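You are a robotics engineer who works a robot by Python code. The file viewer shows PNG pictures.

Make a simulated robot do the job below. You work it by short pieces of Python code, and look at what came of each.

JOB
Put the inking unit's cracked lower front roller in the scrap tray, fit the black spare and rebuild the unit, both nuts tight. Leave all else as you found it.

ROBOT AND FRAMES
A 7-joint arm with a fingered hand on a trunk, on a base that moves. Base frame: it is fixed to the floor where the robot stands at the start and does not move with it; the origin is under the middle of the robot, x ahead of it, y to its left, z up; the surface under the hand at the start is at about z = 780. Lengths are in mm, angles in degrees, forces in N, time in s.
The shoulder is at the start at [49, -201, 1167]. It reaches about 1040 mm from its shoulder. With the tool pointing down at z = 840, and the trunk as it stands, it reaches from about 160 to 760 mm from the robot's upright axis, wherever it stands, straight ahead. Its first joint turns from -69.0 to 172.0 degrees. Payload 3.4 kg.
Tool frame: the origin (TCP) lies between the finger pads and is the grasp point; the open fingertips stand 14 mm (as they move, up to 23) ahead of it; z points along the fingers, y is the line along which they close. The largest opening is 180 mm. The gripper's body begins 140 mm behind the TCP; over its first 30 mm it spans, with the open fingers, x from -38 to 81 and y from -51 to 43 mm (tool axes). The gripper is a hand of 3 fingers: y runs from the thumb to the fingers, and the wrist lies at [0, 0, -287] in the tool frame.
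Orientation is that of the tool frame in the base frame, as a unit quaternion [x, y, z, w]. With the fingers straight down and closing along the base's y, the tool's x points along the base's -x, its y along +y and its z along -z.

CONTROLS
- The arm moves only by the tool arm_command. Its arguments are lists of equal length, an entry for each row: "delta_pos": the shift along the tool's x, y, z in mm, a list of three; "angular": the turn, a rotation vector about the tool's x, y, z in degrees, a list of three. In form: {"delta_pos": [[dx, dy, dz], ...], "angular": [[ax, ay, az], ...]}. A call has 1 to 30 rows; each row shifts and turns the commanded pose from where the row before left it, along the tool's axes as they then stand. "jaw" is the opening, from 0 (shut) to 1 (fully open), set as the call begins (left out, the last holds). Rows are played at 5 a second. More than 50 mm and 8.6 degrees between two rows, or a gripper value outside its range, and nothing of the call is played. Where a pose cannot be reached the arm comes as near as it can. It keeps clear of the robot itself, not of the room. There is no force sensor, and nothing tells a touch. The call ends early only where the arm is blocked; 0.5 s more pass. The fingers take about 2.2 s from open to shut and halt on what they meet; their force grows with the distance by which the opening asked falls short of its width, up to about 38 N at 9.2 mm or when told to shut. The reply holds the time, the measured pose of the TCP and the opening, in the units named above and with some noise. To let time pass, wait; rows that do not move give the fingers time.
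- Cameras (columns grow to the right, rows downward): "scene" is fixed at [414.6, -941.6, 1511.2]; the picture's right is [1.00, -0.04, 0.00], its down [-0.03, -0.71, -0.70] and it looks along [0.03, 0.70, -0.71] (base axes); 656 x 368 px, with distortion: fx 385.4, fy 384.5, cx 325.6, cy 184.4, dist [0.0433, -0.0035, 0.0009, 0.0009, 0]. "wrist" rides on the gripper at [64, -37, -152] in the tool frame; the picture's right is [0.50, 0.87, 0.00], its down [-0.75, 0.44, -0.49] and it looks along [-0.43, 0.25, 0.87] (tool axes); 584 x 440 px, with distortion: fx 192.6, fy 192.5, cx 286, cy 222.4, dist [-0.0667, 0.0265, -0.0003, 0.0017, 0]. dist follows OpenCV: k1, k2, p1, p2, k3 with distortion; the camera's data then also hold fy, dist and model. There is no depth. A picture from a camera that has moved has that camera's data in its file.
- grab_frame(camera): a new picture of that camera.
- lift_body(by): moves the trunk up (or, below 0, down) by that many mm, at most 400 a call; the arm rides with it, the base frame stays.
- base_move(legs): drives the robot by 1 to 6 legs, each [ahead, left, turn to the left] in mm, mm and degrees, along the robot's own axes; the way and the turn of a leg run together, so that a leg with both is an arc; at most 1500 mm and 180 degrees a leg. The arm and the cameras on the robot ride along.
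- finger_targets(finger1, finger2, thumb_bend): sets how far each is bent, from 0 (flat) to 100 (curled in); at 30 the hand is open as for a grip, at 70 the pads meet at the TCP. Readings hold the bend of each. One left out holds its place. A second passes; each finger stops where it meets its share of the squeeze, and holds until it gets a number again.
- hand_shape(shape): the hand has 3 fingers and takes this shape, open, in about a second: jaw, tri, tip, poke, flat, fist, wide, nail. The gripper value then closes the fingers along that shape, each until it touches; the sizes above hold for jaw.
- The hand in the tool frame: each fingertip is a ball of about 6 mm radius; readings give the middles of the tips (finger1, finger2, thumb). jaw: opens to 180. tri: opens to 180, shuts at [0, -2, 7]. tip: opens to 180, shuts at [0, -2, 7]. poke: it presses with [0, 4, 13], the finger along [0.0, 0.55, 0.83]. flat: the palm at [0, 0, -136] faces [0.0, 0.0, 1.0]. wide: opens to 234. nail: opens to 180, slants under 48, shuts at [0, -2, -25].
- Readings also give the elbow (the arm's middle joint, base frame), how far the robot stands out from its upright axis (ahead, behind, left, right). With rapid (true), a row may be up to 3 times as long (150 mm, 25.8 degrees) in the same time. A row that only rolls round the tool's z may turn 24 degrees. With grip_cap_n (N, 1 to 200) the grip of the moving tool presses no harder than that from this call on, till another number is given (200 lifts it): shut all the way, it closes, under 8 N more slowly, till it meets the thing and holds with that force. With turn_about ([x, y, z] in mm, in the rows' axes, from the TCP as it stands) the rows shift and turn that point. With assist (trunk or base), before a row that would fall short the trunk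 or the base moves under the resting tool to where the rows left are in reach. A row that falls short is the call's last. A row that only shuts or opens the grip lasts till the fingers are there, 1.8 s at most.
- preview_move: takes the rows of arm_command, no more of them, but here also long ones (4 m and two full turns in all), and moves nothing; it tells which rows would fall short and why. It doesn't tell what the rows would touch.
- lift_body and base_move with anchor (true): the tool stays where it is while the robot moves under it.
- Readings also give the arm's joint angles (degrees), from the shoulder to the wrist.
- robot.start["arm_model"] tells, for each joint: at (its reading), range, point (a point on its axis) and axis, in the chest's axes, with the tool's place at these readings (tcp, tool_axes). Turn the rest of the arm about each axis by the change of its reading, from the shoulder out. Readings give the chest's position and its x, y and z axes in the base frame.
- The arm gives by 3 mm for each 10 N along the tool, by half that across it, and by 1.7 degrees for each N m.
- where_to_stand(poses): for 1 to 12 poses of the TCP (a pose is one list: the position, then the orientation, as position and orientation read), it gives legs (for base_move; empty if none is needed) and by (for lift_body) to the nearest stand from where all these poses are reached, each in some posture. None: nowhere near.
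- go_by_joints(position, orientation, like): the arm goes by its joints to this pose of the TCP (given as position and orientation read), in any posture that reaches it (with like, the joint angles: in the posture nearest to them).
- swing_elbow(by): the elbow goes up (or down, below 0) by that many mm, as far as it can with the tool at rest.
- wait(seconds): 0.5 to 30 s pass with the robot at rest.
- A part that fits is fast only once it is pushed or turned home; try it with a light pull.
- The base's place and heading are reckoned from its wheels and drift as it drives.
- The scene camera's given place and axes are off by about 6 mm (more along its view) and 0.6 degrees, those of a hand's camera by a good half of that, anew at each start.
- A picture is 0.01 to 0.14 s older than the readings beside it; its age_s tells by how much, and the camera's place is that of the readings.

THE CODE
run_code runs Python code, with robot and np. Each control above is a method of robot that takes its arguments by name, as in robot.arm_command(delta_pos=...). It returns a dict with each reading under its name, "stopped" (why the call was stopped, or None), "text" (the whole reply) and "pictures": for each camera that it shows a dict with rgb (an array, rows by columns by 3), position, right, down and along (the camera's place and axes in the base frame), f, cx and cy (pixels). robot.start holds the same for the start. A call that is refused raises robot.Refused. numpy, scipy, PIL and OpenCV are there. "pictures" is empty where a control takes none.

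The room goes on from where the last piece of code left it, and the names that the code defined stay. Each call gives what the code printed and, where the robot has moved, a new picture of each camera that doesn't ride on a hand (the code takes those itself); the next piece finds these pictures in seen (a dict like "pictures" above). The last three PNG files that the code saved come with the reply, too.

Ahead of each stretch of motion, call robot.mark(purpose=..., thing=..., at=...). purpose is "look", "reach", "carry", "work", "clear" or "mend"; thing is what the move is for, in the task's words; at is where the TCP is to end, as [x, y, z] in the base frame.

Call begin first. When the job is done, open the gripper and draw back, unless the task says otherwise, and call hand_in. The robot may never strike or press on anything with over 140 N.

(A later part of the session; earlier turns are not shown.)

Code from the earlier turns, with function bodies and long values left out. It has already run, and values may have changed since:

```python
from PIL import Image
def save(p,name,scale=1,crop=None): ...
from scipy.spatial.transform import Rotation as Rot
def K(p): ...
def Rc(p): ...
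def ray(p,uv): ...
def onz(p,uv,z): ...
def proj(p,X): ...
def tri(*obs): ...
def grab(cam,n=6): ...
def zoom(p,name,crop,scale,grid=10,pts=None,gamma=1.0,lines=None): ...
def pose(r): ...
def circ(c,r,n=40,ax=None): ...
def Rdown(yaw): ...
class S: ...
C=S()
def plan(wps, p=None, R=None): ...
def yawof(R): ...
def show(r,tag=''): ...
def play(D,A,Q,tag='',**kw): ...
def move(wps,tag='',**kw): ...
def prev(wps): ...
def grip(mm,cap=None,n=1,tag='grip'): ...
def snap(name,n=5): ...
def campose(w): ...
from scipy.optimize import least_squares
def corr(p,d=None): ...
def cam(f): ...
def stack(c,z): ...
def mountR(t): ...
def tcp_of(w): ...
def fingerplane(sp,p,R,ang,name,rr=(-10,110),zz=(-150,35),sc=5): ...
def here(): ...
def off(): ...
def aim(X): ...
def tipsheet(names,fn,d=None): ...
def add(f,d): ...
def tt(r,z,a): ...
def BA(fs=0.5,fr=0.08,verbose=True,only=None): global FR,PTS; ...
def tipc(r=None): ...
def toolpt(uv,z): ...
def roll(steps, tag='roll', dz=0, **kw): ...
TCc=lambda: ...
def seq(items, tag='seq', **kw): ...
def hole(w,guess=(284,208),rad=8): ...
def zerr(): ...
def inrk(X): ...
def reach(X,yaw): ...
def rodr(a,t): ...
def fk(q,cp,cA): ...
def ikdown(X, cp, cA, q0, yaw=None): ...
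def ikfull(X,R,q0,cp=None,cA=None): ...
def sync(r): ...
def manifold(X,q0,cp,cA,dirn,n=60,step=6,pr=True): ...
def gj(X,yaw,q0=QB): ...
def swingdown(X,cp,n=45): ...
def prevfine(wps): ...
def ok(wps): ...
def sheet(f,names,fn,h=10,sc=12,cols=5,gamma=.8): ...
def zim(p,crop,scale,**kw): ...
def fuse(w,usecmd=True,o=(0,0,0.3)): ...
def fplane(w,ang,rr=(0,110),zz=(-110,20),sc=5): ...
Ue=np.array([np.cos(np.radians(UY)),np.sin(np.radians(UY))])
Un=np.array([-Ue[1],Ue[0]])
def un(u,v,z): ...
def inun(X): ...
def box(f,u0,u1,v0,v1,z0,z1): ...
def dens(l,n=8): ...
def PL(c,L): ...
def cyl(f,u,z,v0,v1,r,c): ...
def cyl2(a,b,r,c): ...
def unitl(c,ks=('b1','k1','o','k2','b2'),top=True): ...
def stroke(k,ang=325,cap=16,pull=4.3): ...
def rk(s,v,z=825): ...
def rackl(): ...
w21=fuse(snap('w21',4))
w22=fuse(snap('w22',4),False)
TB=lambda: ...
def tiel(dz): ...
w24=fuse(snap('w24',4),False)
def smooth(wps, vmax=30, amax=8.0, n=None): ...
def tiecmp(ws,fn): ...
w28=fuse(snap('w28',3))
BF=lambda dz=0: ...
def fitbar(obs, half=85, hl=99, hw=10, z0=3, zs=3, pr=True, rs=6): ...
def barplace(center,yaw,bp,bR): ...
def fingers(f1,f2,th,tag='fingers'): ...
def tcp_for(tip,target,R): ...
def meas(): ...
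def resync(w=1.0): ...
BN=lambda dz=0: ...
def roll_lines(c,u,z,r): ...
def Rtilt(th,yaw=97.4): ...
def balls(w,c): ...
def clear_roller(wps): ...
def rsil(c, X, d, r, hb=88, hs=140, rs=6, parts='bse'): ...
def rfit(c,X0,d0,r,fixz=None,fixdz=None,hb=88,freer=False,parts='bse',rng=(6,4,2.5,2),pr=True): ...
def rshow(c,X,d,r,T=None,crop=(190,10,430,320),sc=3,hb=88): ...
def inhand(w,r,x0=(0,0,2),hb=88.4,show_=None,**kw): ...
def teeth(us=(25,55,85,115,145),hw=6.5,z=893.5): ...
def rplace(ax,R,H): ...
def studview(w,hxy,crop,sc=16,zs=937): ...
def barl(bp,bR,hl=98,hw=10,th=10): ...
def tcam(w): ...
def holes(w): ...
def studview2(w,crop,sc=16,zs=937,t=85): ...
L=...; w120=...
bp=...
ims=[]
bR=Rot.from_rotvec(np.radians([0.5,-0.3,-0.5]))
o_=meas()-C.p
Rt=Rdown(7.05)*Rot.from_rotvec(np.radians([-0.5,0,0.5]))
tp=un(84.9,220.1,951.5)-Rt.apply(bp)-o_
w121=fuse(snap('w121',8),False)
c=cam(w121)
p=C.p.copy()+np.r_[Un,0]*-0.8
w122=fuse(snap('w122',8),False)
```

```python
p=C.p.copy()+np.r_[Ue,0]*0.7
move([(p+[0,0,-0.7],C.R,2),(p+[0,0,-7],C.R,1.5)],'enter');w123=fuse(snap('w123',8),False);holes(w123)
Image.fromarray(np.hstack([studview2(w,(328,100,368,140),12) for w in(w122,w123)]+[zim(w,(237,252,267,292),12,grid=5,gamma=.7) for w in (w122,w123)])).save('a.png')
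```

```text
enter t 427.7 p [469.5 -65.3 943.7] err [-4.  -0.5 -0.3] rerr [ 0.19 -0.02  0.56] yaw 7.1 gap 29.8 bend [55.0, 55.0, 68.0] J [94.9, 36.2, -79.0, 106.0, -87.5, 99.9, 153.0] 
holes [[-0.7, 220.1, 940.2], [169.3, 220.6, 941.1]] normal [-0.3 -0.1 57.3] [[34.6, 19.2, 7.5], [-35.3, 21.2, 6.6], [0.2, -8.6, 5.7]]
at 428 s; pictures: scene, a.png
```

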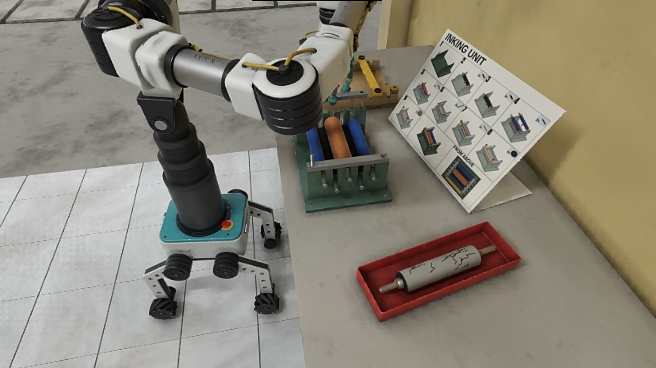

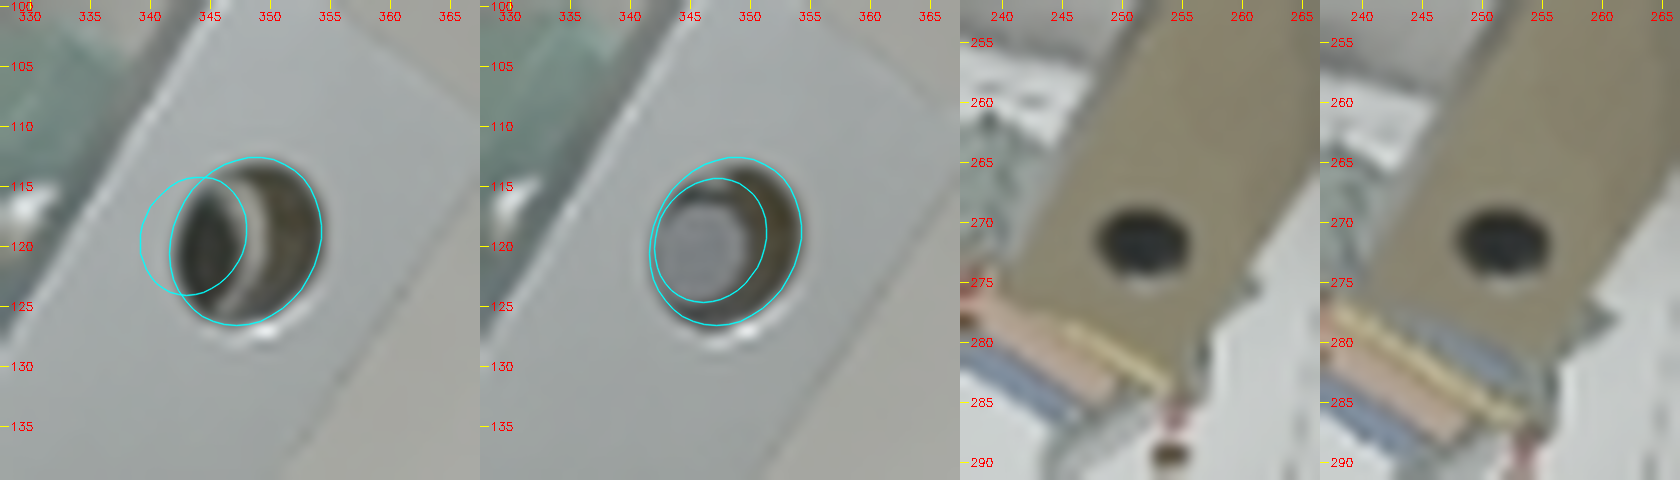

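```python
p=C.p.copy()+np.r_[Ue,0]*0.5+np.r_[Un,0]*-0.3
move([(np.r_[p[:2],925],C.R,3),(np.r_[p[:2],913],C.R,2.5)],'slide');e=zerr();print(e)
w124=fuse(snap('w124'),False);holes(w124)
if e<2.0:
    move([(np.r_[p[:2],902.5],C.R,2)],'seat');print(zerr(),inun(meas()).round(1),C.last['fingertips'])
w125=fuse(snap('w125',8),False);holes(w125)
Image.fromarray(np.hstack([zim(w,(225,85,385,295),4,grid=20,gamma=.8) for w in (w124,w125)])).save('a.png')
```

```text
slide t 430.6 p [470.9 -68.4 912.6] err [-3.1 -3.4 -0.4] rerr [ 0.08 -0.03  0.56] yaw 7.1 gap 29.8 bend [54.0, 54.0, 69.0] J [92.3, 36.9, -80.4, 106.5, -90.3, 97.7, 152.4] 
-0.9124236764646412
holes [[-0.3, 217.5, 908.4], [169.7, 217.9, 909.4]] normal [-0.4 -0.1 57.3] [[35.9, 23.1, 7.6], [-35.1, 22.6, 9.8], [-0.7, -5.1, 5.6]]
seat t 432.1 p [471.3 -66.  906.2] err [-2.7 -1.   3.7] rerr [0.3  0.1  0.45] yaw 7.0 gap 29.5 bend [55.0, 55.0, 68.0] J [91.6, 36.8, -80.7, 106.4, -90.9, 97.1, 152.3] 
3.4723056211680614 [ 86.4 213.1 906. ] [[35.6, 20.2, 6.9], [-34.8, 19.4, 7.1], [-0.5, -7.9, 6.1]]
holes [[0.4, 219.0, 902.5], [170.4, 219.3, 903.1]] normal [-0.2 -0.2 57.3] [[35.6, 20.2, 6.9], [-34.8, 19.4, 7.1], [-0.5, -7.9, 6.1]]
at 432 s; pictures: scene, a.png
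```

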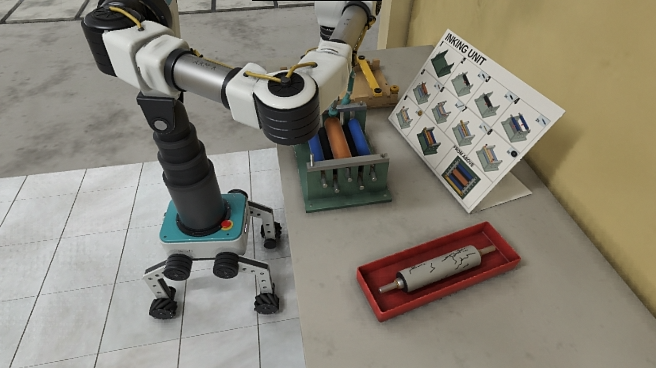

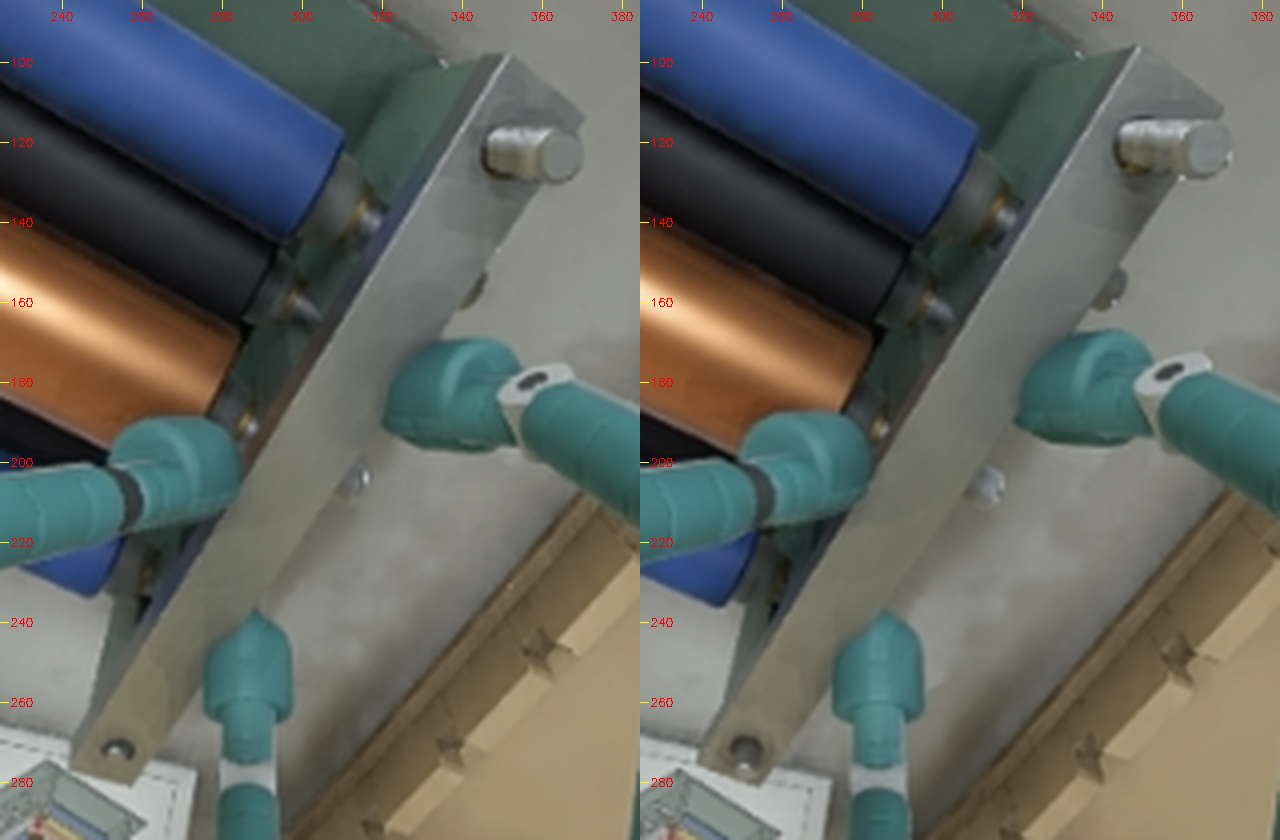

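```python
p=C.p.copy()
move([(p+[0,0,3.2],C.R,5)],'ease')
robot.mark(purpose='clear',thing='far grey bar',at=list(map(float,C.p+[0,0,45])))
fingers(47,47,61)
w126=snap('w126')
RTi=Rdown(97.5);tT=rk(291,110,833)-RTi.apply([0,3,3])
robot.mark(purpose='reach',thing='yellow tie with washers',at=list(map(float,tT)))
p=C.p.copy()
wps=smooth([(p+[0,2,34],C.R),(un(170,360,945),Rdown(45)),(tT+[0,-10,62],Rdown(92)),(tT+[3.5,0,26],RTi)],vmax=40)
if ok(wps):
    move(wps,'to tie');w127=fuse(snap('w127',8),False);c=cam(w127)
    zoom(c,'a.png',(190,20,430,320),4,grid=20)
    Image.fromarray(np.hstack([zim(c,(325,45,385,105),12,grid=10,gamma=.6),zim(c,(225,255,265,295),18,grid=10,gamma=.6)])).save('b.png')
```

```text
ease t 432.5 p [471.3 -65.9 906.6] err [-2.7 -0.9  0.9] rerr [0.29 0.21 0.45] yaw 7.0 gap 29.5 bend [55.0, 55.0, 68.0] J [91.6, 36.8, -80.6, 106.4, -90.8, 97.1, 152.3] 
fingers t 433.5 p [471.5 -65.9 905.9] err [-2.5 -0.9  0.2] rerr [ 0.19 -0.02  0.45] yaw 7.0 gap 59.9 bend [47.0, 47.0, 61.0] J [91.6, 36.8, -80.7, 106.5, -91.0, 97.1, 152.4] 
   tips [[50.8, 29.4, 7.0], [-50.1, 28.9, 7.3], [-0.1, -26.1, 6.4]]
16 every row is in reach

to tie t 438.0 p [617.8 232.3 862.6] err [-3.6 -0.7  0.6] rerr [-0.17  0.15  0.04] yaw 97.5 gap 60.2 bend [47.0, 47.0, 61.0] J [93.0, -17.1, -85.9, 32.3, -95.6, 90.6, 41.8]
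at 438 s; pictures: scene, a.png, b.png
```

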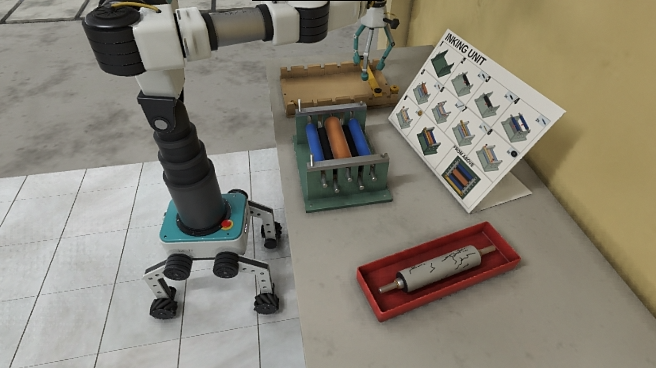

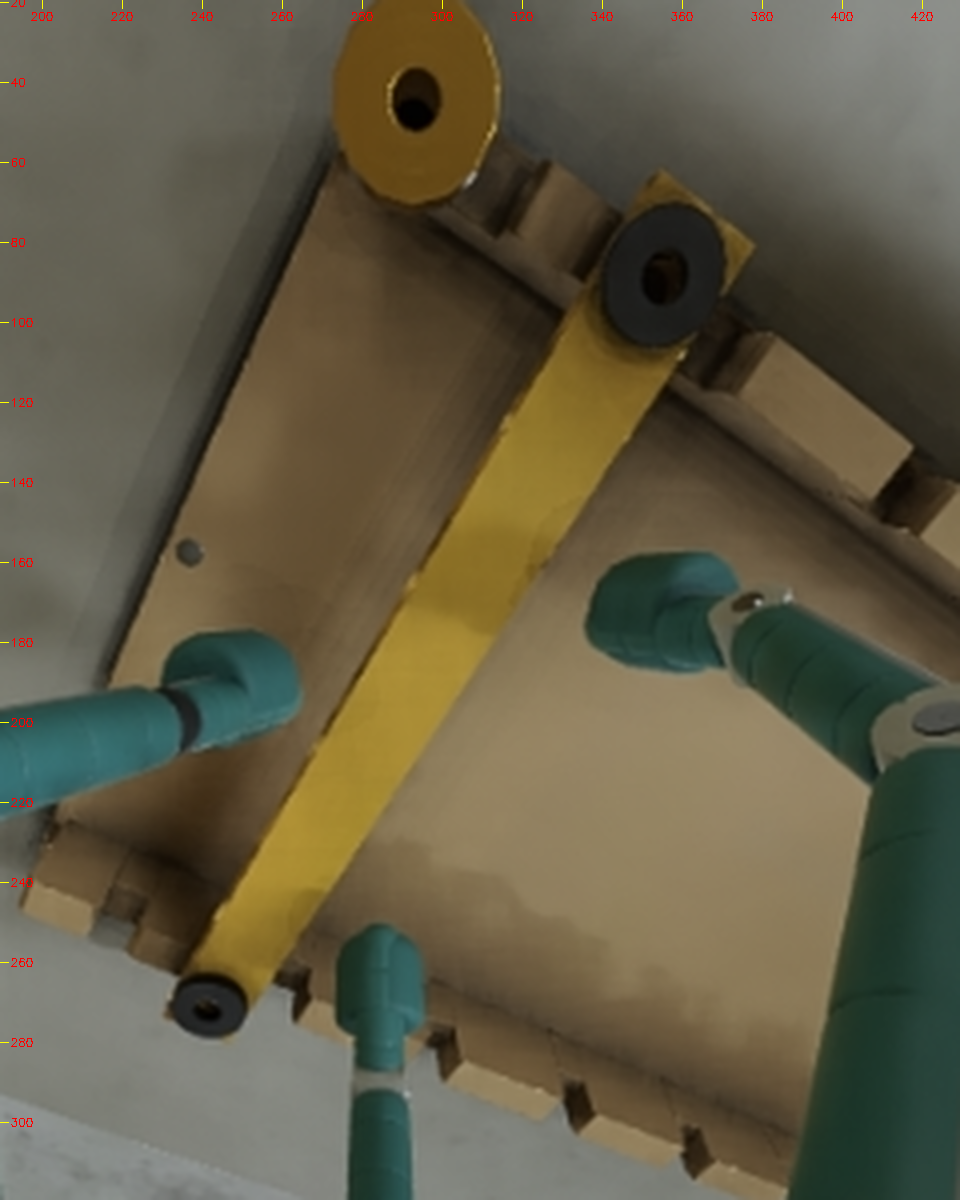

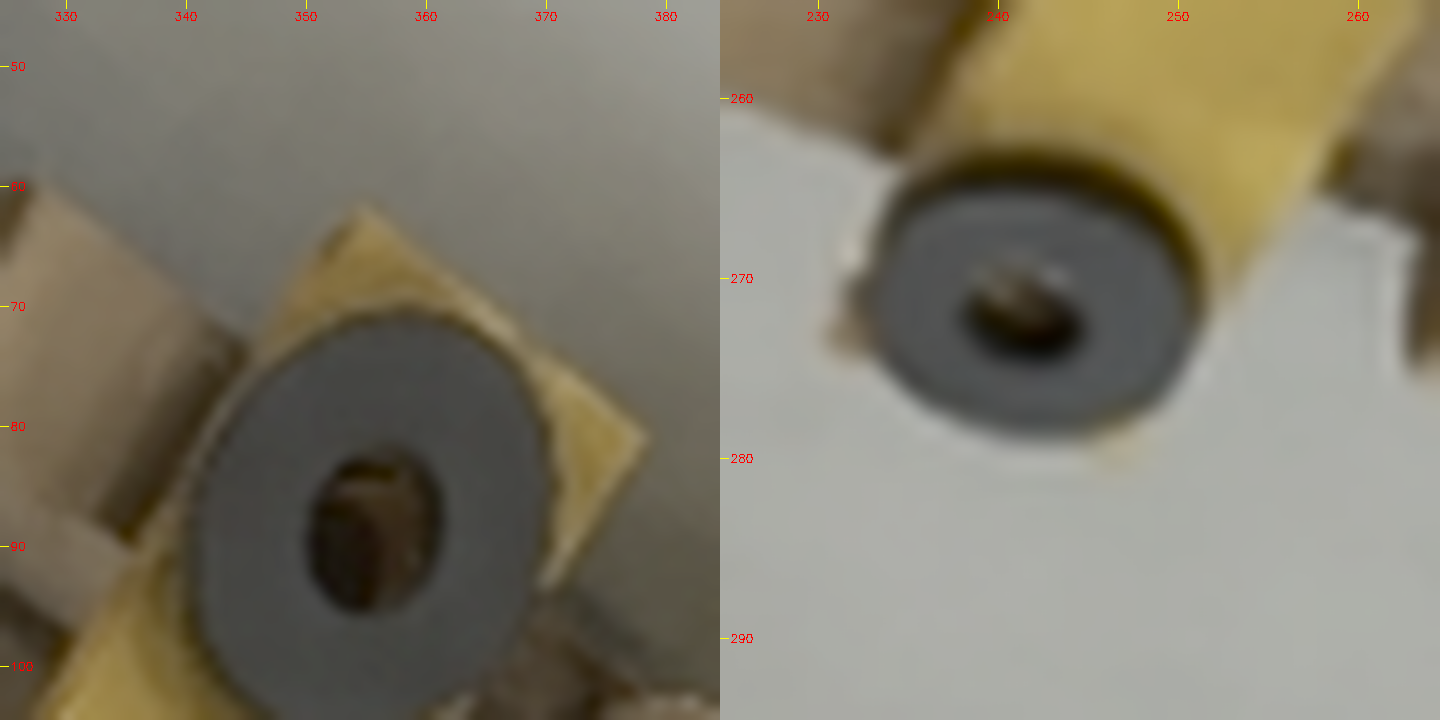

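```python
c=cam(w127)
for z in(833,):
    Q=np.array([inrk(onz(c,uv,z)) for uv in[(354.8,61.5),(378.5,81),(230.7,273.5),(247,280.5)]]);print(z,Q.round(1),(Q[:2].mean(0)).round(1),Q[2:].mean(0).round(1))
for z in(835,836,837,839):
    a=onz(c,(355.8,88.7),z);b=onz(c,(241.4,272),z);print(z,inrk(a).round(1),inrk(b).round(1),np.linalg.norm(a-b).round(1))
Image.fromarray(np.vstack([np.hstack([zim(w,(325,40,395,110),8,gamma=.6,grid=10) for w in (w22,w24,w28)]),np.hstack([zim(w,(212,262,252,302),14,gamma=.6,grid=10) for w in (w22,w24,w28)])])).save('a.png')
for w in(w21,w22,w24,w28): print(w['read']['position'],w['read']['fingertips'])
```

```text
833 [[301.2 -13.9 833. ]
 [276.9 -13.8 833. ]
 [301.8 237.6 833. ]
 [278.  238.8 833. ]] [289.  -13.8 833. ] [289.9 238.2 833. ]
835 [289.7  -0.  835. ] [291.  226.1 835. ] 226.1
836 [2.899e+02 2.000e-01 8.360e+02] [291.2 225.1 836. ] 224.9
837 [2.902e+02 5.000e-01 8.370e+02] [291.4 224.1 837. ] 223.6
839 [290.6   1.  839. ] [291.9 222.1 839. ] 221.1
[392.6, -180.0, 916.4] [[32.1, 18.6, 7.3], [-33.6, 18.9, 7.1], [-0.4, -38.8, 6.7]]
[392.4, -180.0, 916.1] [[5.3, 8.6, 4.3], [-5.6, 8.7, 4.7], [0.3, -22.1, 6.3]]
[391.3, -181.2, 962.7] [[4.1, 8.7, 3.9], [-5.6, 8.7, 4.7], [0.0, -22.2, 6.6]]
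[608.2, 232.2, 833.5] [[31.2, 17.7, 6.8], [-32.6, 18.8, 6.6], [0.4, -38.1, 6.0]]
at 438 s; pictures: a.png
```

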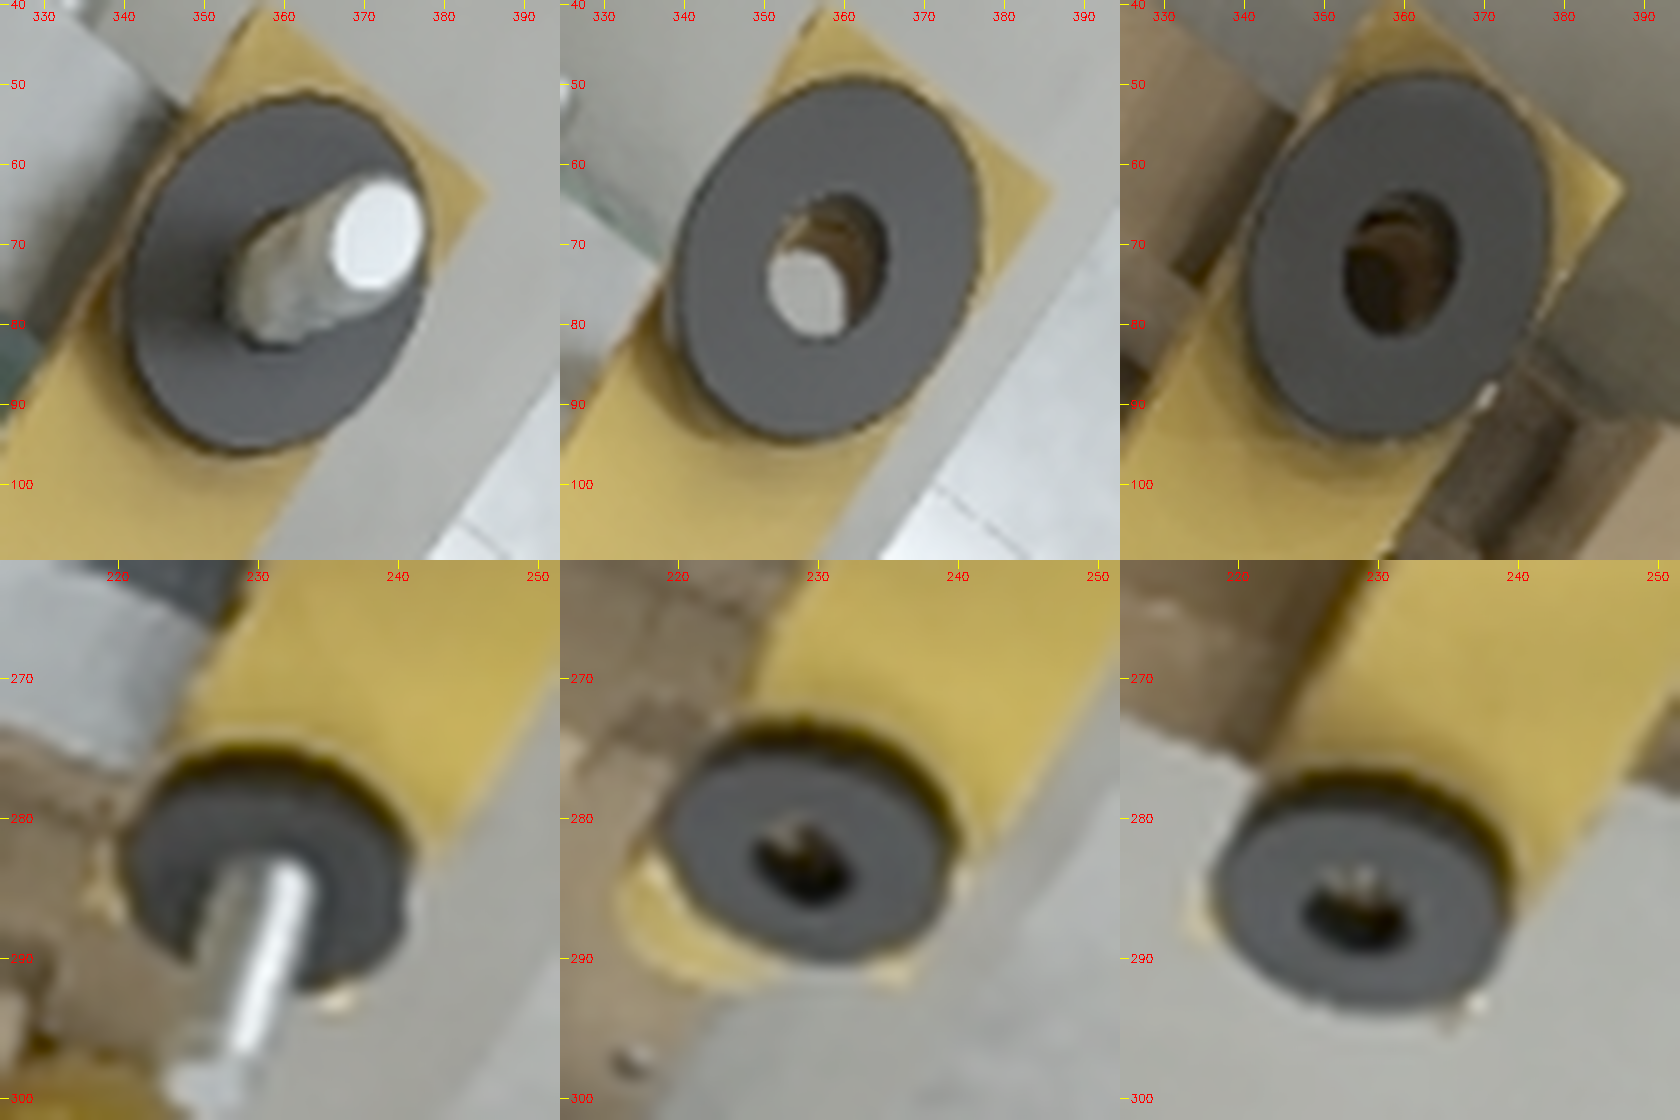

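```python
TIc=rk(289.5,111.7,833);d=RTi.inv().apply(TIc-meas());print(d.round(1))
tg=C.p+RTi.apply([d[0],d[1]-3.5,0])
move([(np.r_[tg[:2],845],RTi,9),(np.r_[tg[:2],836],RTi,3)],'down',grip_cap_n=16)
d=RTi.inv().apply(TIc-meas());print(d.round(1))
w128=fuse(snap('w128',8),False)
ym=d[1]+12+4.6;bf=float(np.clip(55+(41.3-2*ym)/2.2,52,60));print('fingers',bf)
fingers(bf,bf,74)
w129=snap('w129',8)
Image.fromarray(np.hstack([zim(w,(215,30,405,305),4,grid=20,gamma=.7) for w in (w128,w129)])).save('a.png')
```

```text
[-1.6  3.8 29.9]
down t 439.4 p [618.2 235.1 836.2] err [-2.7  0.6  0.2] rerr [-0.17  0.15  0.04] yaw 97.5 gap 60.2 bend [47.0, 47.0, 61.0] J [90.9, -17.7, -86.8, 31.0, -96.4, 88.6, 41.2] 
[-0.1  4.7  3.6]
fingers 54.41701033955144
fingers t 440.8 p [618.  234.9 836.6] err [-2.9  0.4  0.6] rerr [-0.17  0.15  0.04] yaw 97.5 gap 34.4 bend [54.0, 54.0, 68.0] J [90.9, -17.7, -86.8, 31.0, -96.4, 88.6, 41.2] 
   tips [[36.8, 20.8, 8.2], [-37.5, 22.2, 8.4], [0.0, -10.7, 6.5]]
at 441 s; pictures: scene, a.png
```

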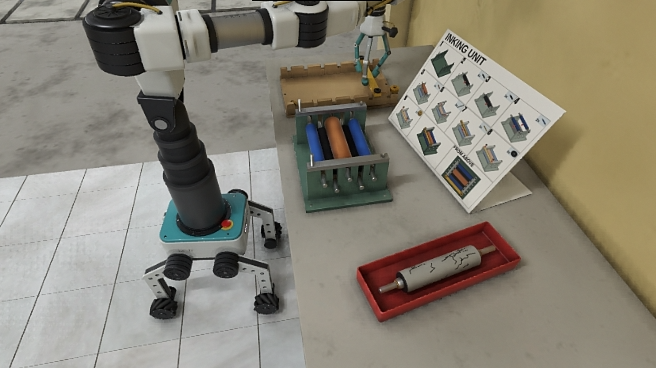

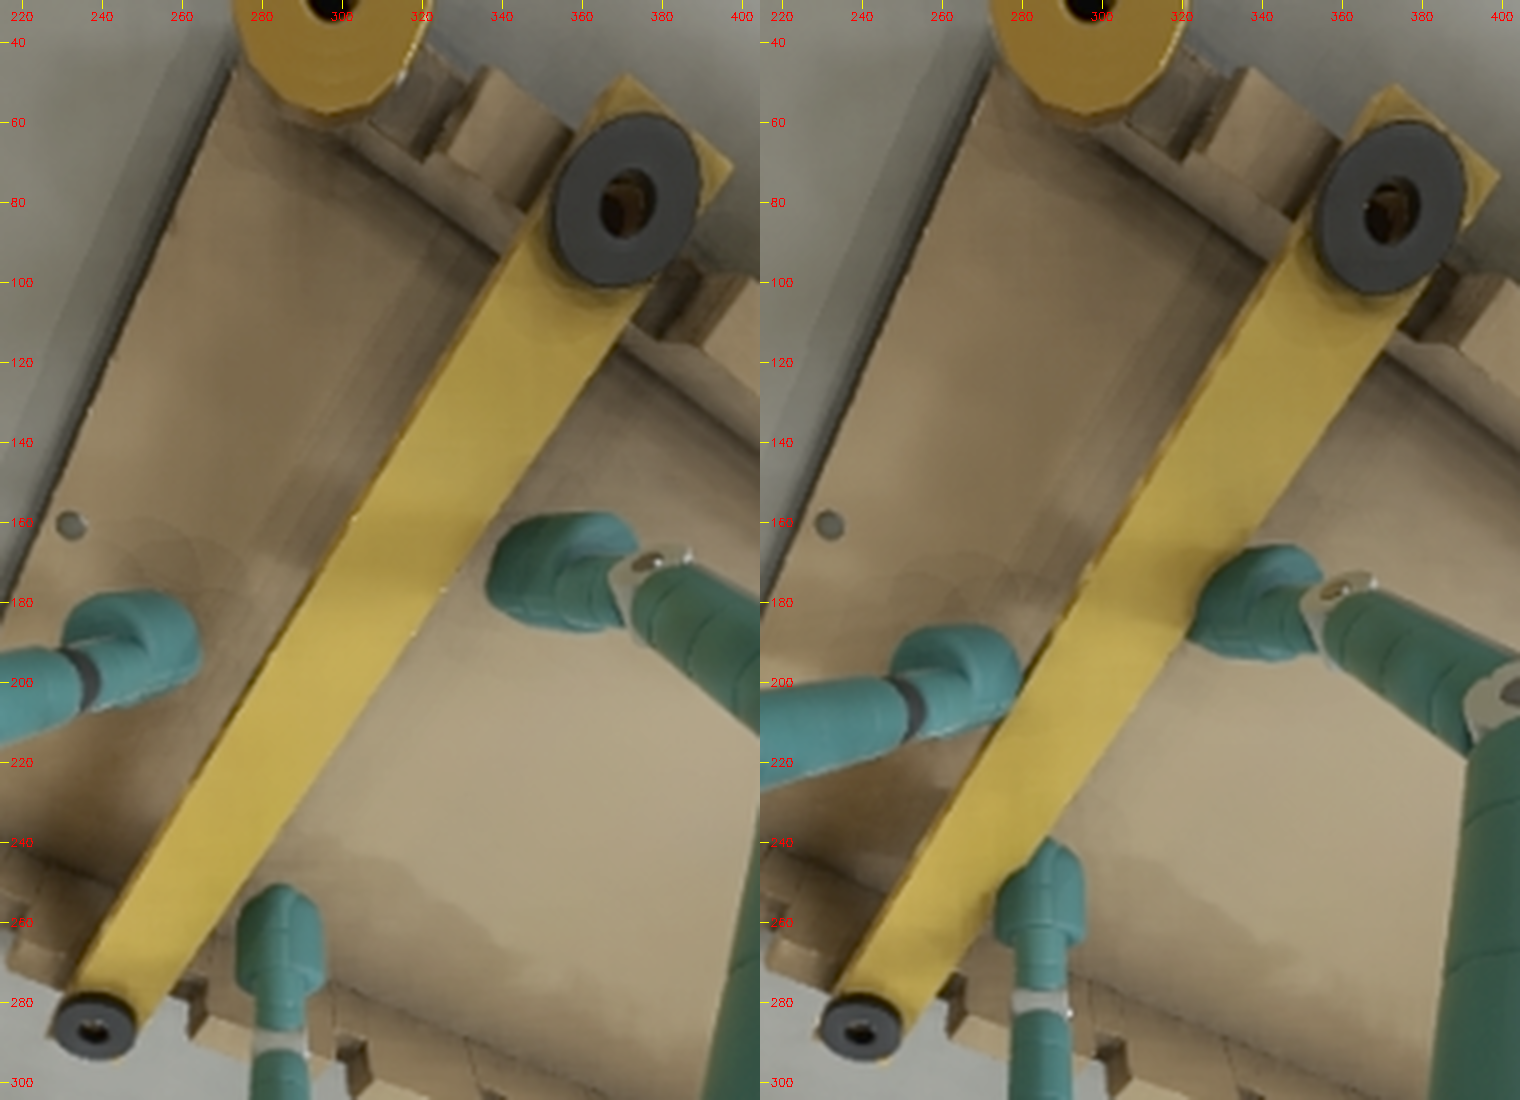

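```python
robot.mark(purpose='carry',thing='yellow tie with washers',at=list(map(float,un(5,110,915))))
p=C.p.copy()
move([(p+[0,0,5],RTi,1.7),(p+[0,0,22],RTi,4.3)],'lift');print(C.last['fingertips'])
w130=fuse(snap('w130',10),False)
Image.fromarray(np.vstack([np.hstack([zim(w,(338,42,408,112),8,gamma=.5,grid=10) for w in (w128,w129,w130)]),np.hstack([zim(w,(220,266,260,306),14,gamma=.6,grid=10) for w in (w128,w129,w130)])])).save('a.png')
```

```text
lift t 442.6 p [615.3 233.8 857.6] err [-5.6 -0.7 -0.4] rerr [-0.17  0.15  0.04] yaw 97.5 gap 34.4 bend [54.0, 54.0, 68.0] J [92.7, -17.0, -86.2, 32.6, -95.7, 90.2, 42.1] 
[[37.0, 20.8, 8.0], [-36.6, 20.4, 8.5], [0.3, -12.3, 7.4]]
at 443 s; pictures: scene, a.png
```

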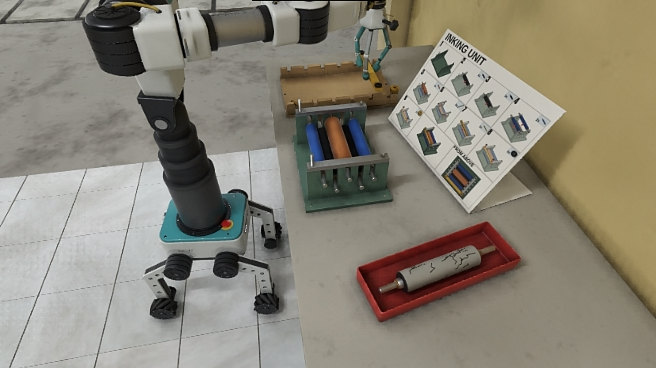

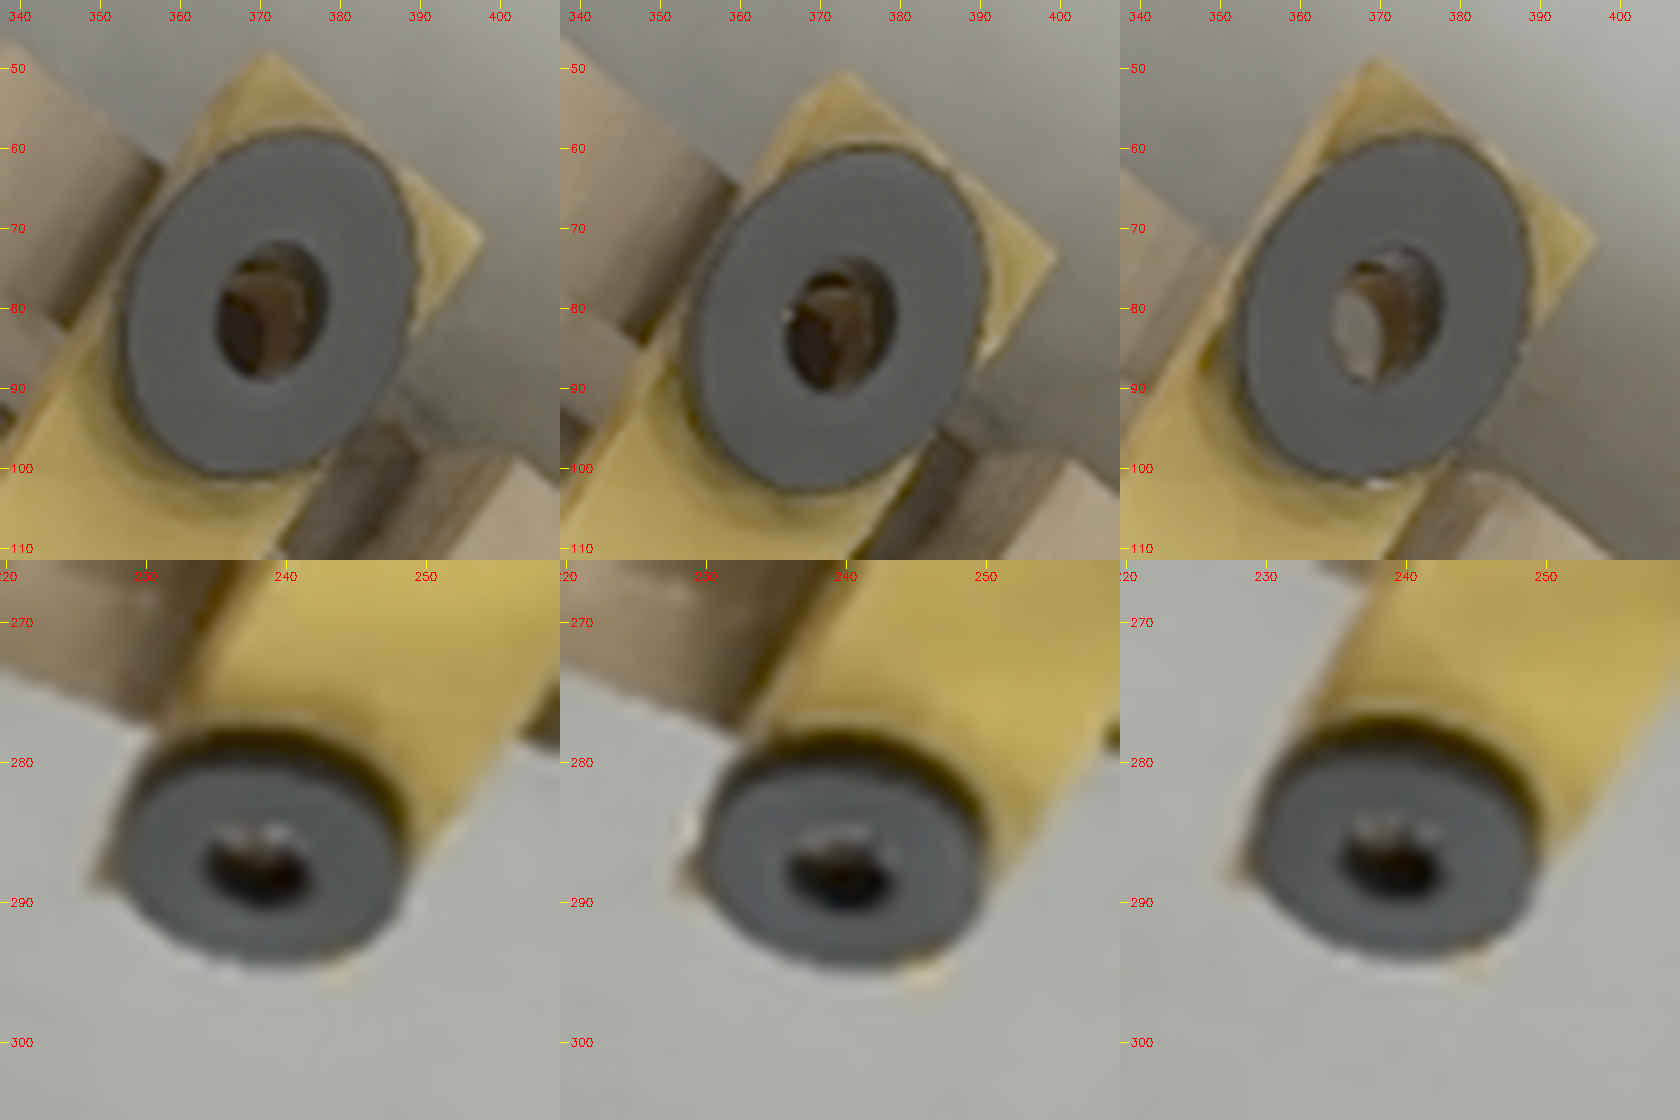

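```python
Q=np.array([toolpt(uv,3.6) for uv in[(371.3,47.5),(398.2,71),(225.7,289),(244.5,295.7)]]);print(Q.round(1),np.linalg.norm(Q[:2].mean(0)-Q[2:].mean(0)))
print([toolpt(uv,z).round(1) for uv,z in[((371.5,80.3),-1),((238,287.3),-1)]])
fitbar(dict(pm=(371.3,47.5),pp=(398.2,71),mm=(225.7,289),mp=(244.5,295.7)),hl=125,hw=12,z0=3.6,zs=2)
bp,bR=fitbar(dict(pm=(369.7,48.3),pp=(397.2,71.2),mm=(226.7,288.7),mp=(245.3,295.5)),hl=125,hw=12,z0=4,zs=2)
def tiel2(bp,bR,wt=5):
    f=lambda x,y,z:bp+bR.apply([x,y,z]);n=bR.apply([0,0,1]);hl,hw=125,12
    L=[[f(hl,hw,0),f(hl,-hw,0),f(-hl,-hw,0),f(-hl,hw,0),f(hl,hw,0)],[f(hl,-hw,0),f(hl,-hw,8),f(-hl,-hw,8),f(-hl,-hw,0)]]
    for x in(110,-110): L+=[circ(f(x,0,-wt),4.65,ax=n),circ(f(x,0,-wt),12,ax=n)]
    return L+[circ(f(110,0,8),4.65,ax=n),circ(f(110,0,0),4.65,ax=n)]
c=tcam(w130)
Image.fromarray(np.hstack([zim(c,(338,42,408,112),12,gamma=.5,grid=10,lines=PL(c,tiel2(bp,bR))),zim(c,(220,266,260,306),21,gamma=.6,grid=10,lines=PL(c,tiel2(bp,bR)))])).save('a.png')
```

```text
[[ 126.3   -7.9    3.6]
 [ 126.3   16.     3.6]
 [-127.2   -8.2    3.6]
 [-126.8   16.1    3.6]] 253.30879800423085
[array([111.9,   2.8,  -1. ]), array([-111.6,    2.3,   -1. ])]
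pos [2.  3.8 2.9] rot [-0.01 -1.15  0.3 ] sd [1.35 0.4  1.13 1.87 1.05 0.29] res [[0.1, -0.1], [-0.1, 0.1], [0.0, -0.2], [0.0, 0.1]] holes [[87.0, 4.3, 4.6], [-83.0, 3.4, 1.1]]
pos [1.2 4.1 3.4] rot [-1.   -0.75 -0.12] sd [1.3  0.39 1.13 1.9  1.03 0.27] res [[0.1, -0.1], [-0.1, 0.1], [0.0, -0.2], [0.0, 0.2]] holes [[86.2, 3.9, 4.5], [-83.8, 4.2, 2.3]]
at 443 s; pictures: a.png
```

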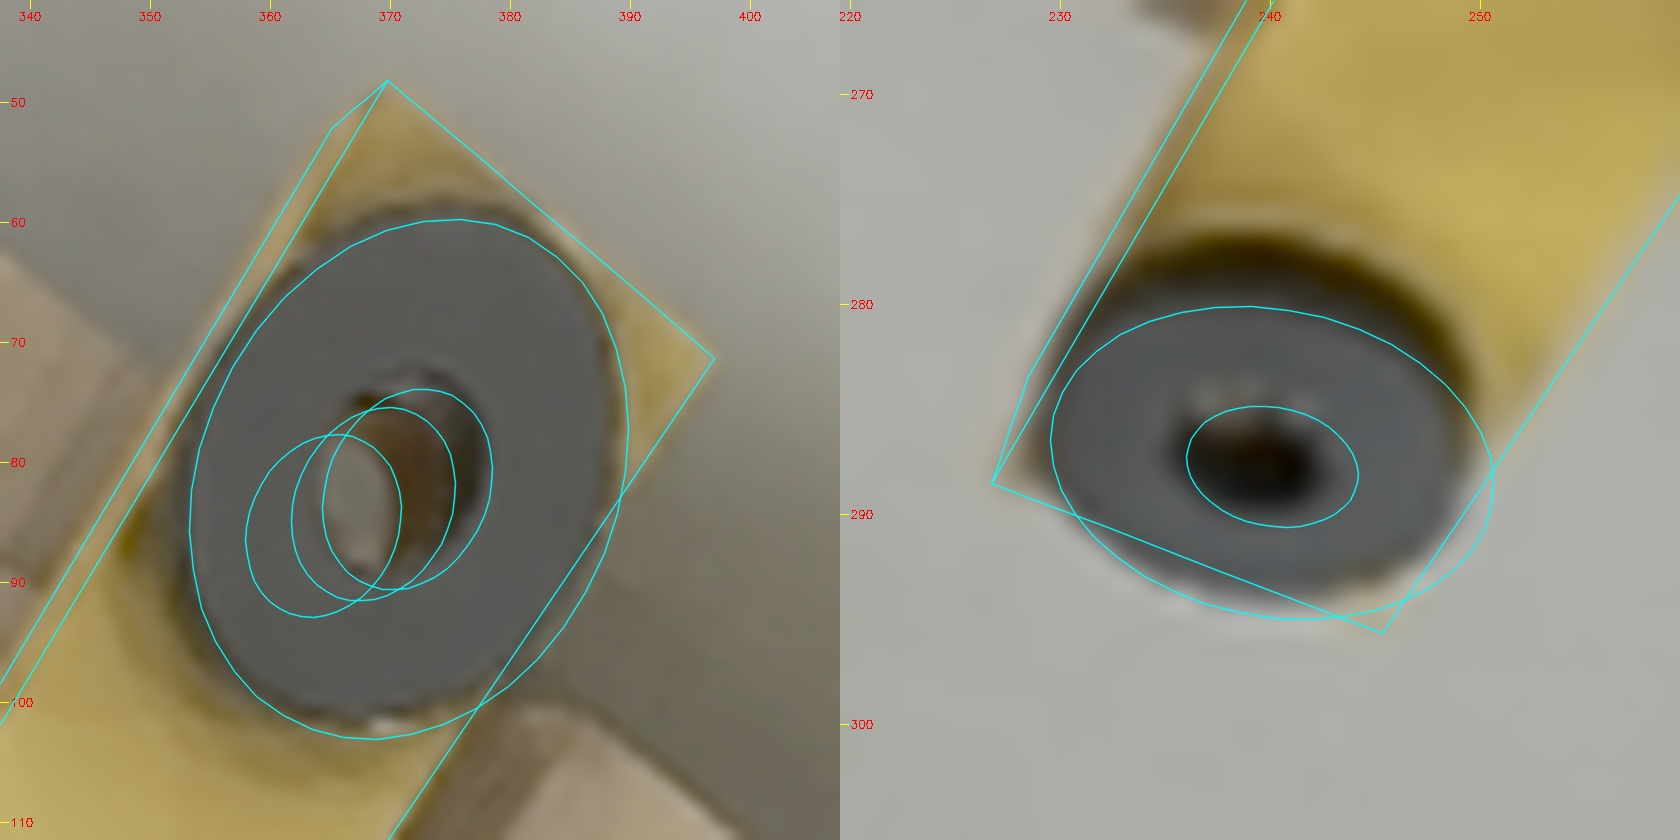

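```python
Q=np.array([toolpt(uv,z) for uv,z in zip([(369.7,48.3),(397.2,71.2),(226.7,288.7),(245.3,295.5)],[3.4,3.4,4.6,4.6])]);print(Q.round(1))
TN,TF=Q[:2].mean(0),Q[2:].mean(0);dT=(TN-TF)/np.linalg.norm(TN-TF);TN_=TN-dT*15.5;TF_=TN_-dT*220;print(TN_,TF_)
def tieh(w):
    pp,RR=tcp_of(w);print('tie holes',[inun(pp+RR.apply(X)).round(1).tolist() for X in(TN_,TF_)],w['read']['fingertips'])
Rt=Rdown(97.3+np.degrees(dT[1]))*Rot.from_rotvec([0,np.radians(-1.3),0])
tp=un(-0.3,0,950.5)-Rt.apply(TN_);print(inun(tp),inun(tp+Rt.apply(TF_)))
p=C.p.copy()
wps=smooth([(un(280,460,915),C.R),(un(200,340,958),Rt),(un(40,150,968),Rt),(tp+[2.7,0,7],Rt),(tp+[2.7,0,-0.5],Rt)],n=30)
print(max(np.linalg.norm(np.diff([w[0] for w in wps],axis=0),axis=1)))
if ok(wps):
    move(wps,'carry');w131=fuse(snap('w131',10),False);tieh(w131);c=cam(w131)
    L=[circ(un(0,v,937),3.5) for v in(0,220.2)]+[circ(un(0,v,903.5),4) for v in(0,220.2)]+box(un,-13,183,-10,10,893.5,903.5)+box(un,-13,183,210,230,893.5,903.5)
    Image.fromarray(np.vstack([np.hstack([zim(c,(330,42,410,112),10,gamma=.5,grid=10),zim(c,(220,250,265,300),14,gamma=.6,grid=10)[:700]]),np.hstack([zim(c,(330,42,410,112),10,gamma=.5,grid=10,lines=PL(c,L)),zim(c,(220,250,265,300),14,gamma=.6,grid=10,lines=PL(c,L))[:700]])])).save('a.png')
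```

```text
[[ 125.4   -8.5    3.4]
 [ 125.8   15.4    3.4]
 [-127.3   -7.1    4.6]
 [-127.2   17.2    4.6]]
[110.0988165    3.53450512   3.47355504] [-109.894396      4.91164118    4.51756205]
[  4.1 110.  956.5] [1.000e-01 2.200e+02 9.544e+02]
28.864165705819
30 every row is in reach

carry t 450.0 p [ 404.6 -178.5  955.8] err [-1.2  0.1 -0.2] rerr [-0.09  0.16  0.12] yaw 97.1 gap 34.1 bend [54.0, 55.0, 68.0] J [93.8, 57.1, -75.4, 121.0, -83.4, 101.0, 57.4] 
tie holes [[1.3, -0.3, 951.2], [1.2, 219.6, 954.7]] [[37.0, 20.8, 8.0], [-35.6, 19.5, 8.2], [0.3, -12.3, 7.4]]
at 450 s; pictures: scene, a.png
```

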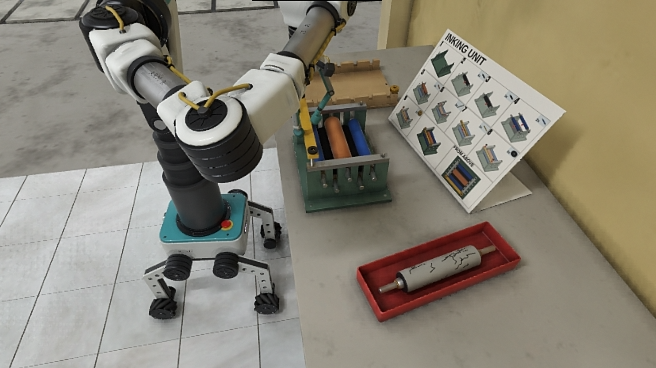

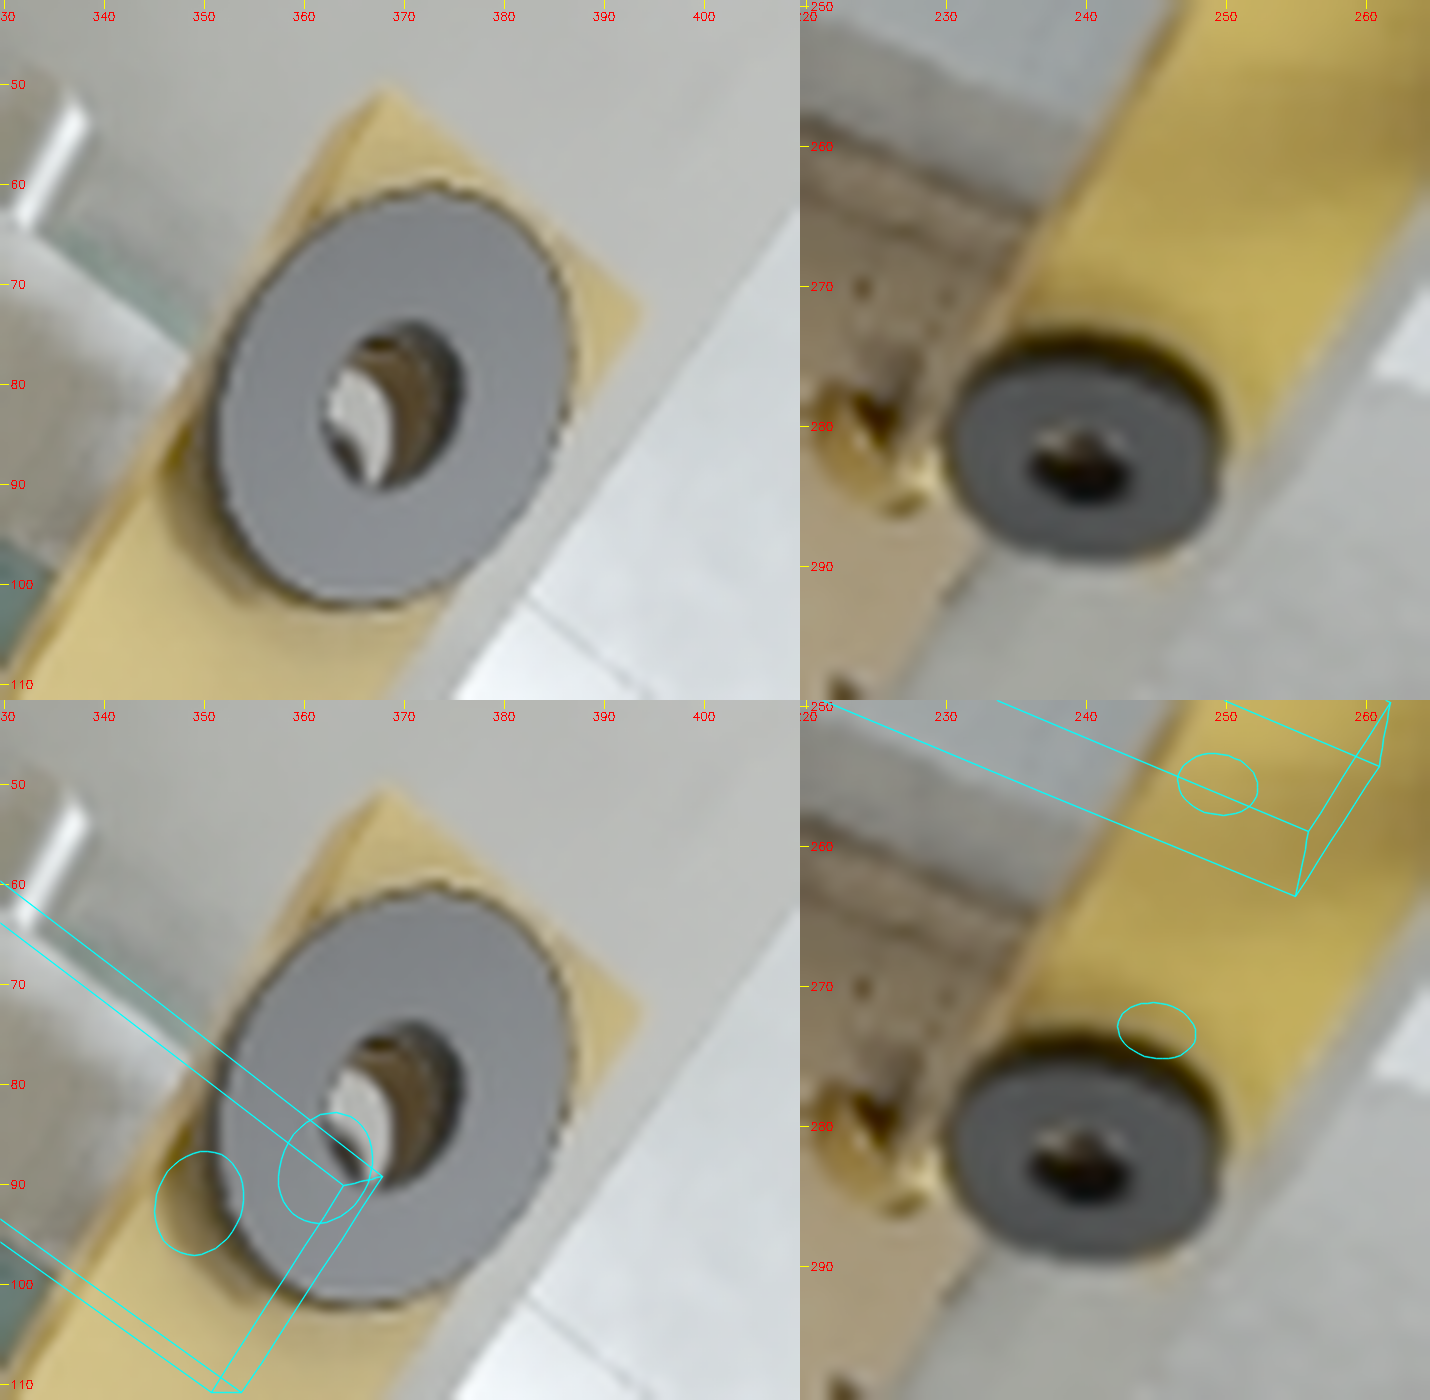

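```python
bp,bR=fitbar(dict(pm=(368.2,50),pp=(394.3,72.5),mm=(228,284),mp=(246.5,291)),hl=125,hw=12,z0=7,zs=4)
def wfit(hn,hf,rn,wt=5):
    # washers' top centres in the tool frame: near one from its apparent size, far one from the 220 spacing
    pass
for w,hn,hf in((w130,(371.1,81),(239,287)),(w131,(369,82.2),(239.5,282.8))):
    for zn in(-1.5,0,2,4):
        a=toolpt(hn,zn);zf=least_squares(lambda z:np.linalg.norm(toolpt(hf,z[0])-a)-223.5,[0]).x[0];print(a.round(1),toolpt(hf,zf).round(1))
w132=snap('w132',10)
Image.fromarray(np.vstack([np.hstack([zim(w,(338,42,408,112),8,gamma=.6,grid=10) for w in (w130,w131,w132)]),np.hstack([zim(w,(260,160,340,260),7,gamma=.6,grid=10) for w in (w130,w131,w132)])])).save('a.png')
```

```text
pos [1.7 4.3 9.1] rot [-0.08 -0.34  0.03] sd [1.52 0.44 1.38 2.03 1.22 0.32] res [[-0.0, -0.0], [0.0, 0.0], [0.1, 0.1], [-0.2, -0.0]] holes [[86.7, 4.3, 9.6], [-83.3, 4.2, 8.6]]
[111.4   2.7  -1.5] [-112.1    3.5    0.4]
[111.8   3.1   0. ] [-111.7    3.4    0. ]
[112.4   3.6   2. ] [-111.1    3.3   -0.5]
[113.    4.1   4. ] [-110.4    3.1   -1.1]
[110.1   1.9  -1.5] [-113.2    3.1    7.4]
[110.6   2.3   0. ] [-112.8    3.     7.1]
[111.2   2.8   2. ] [-112.3    2.9    6.6]
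[111.7   3.3   4. ] [-111.7    2.7    6.1]
at 450 s; pictures: a.png
```

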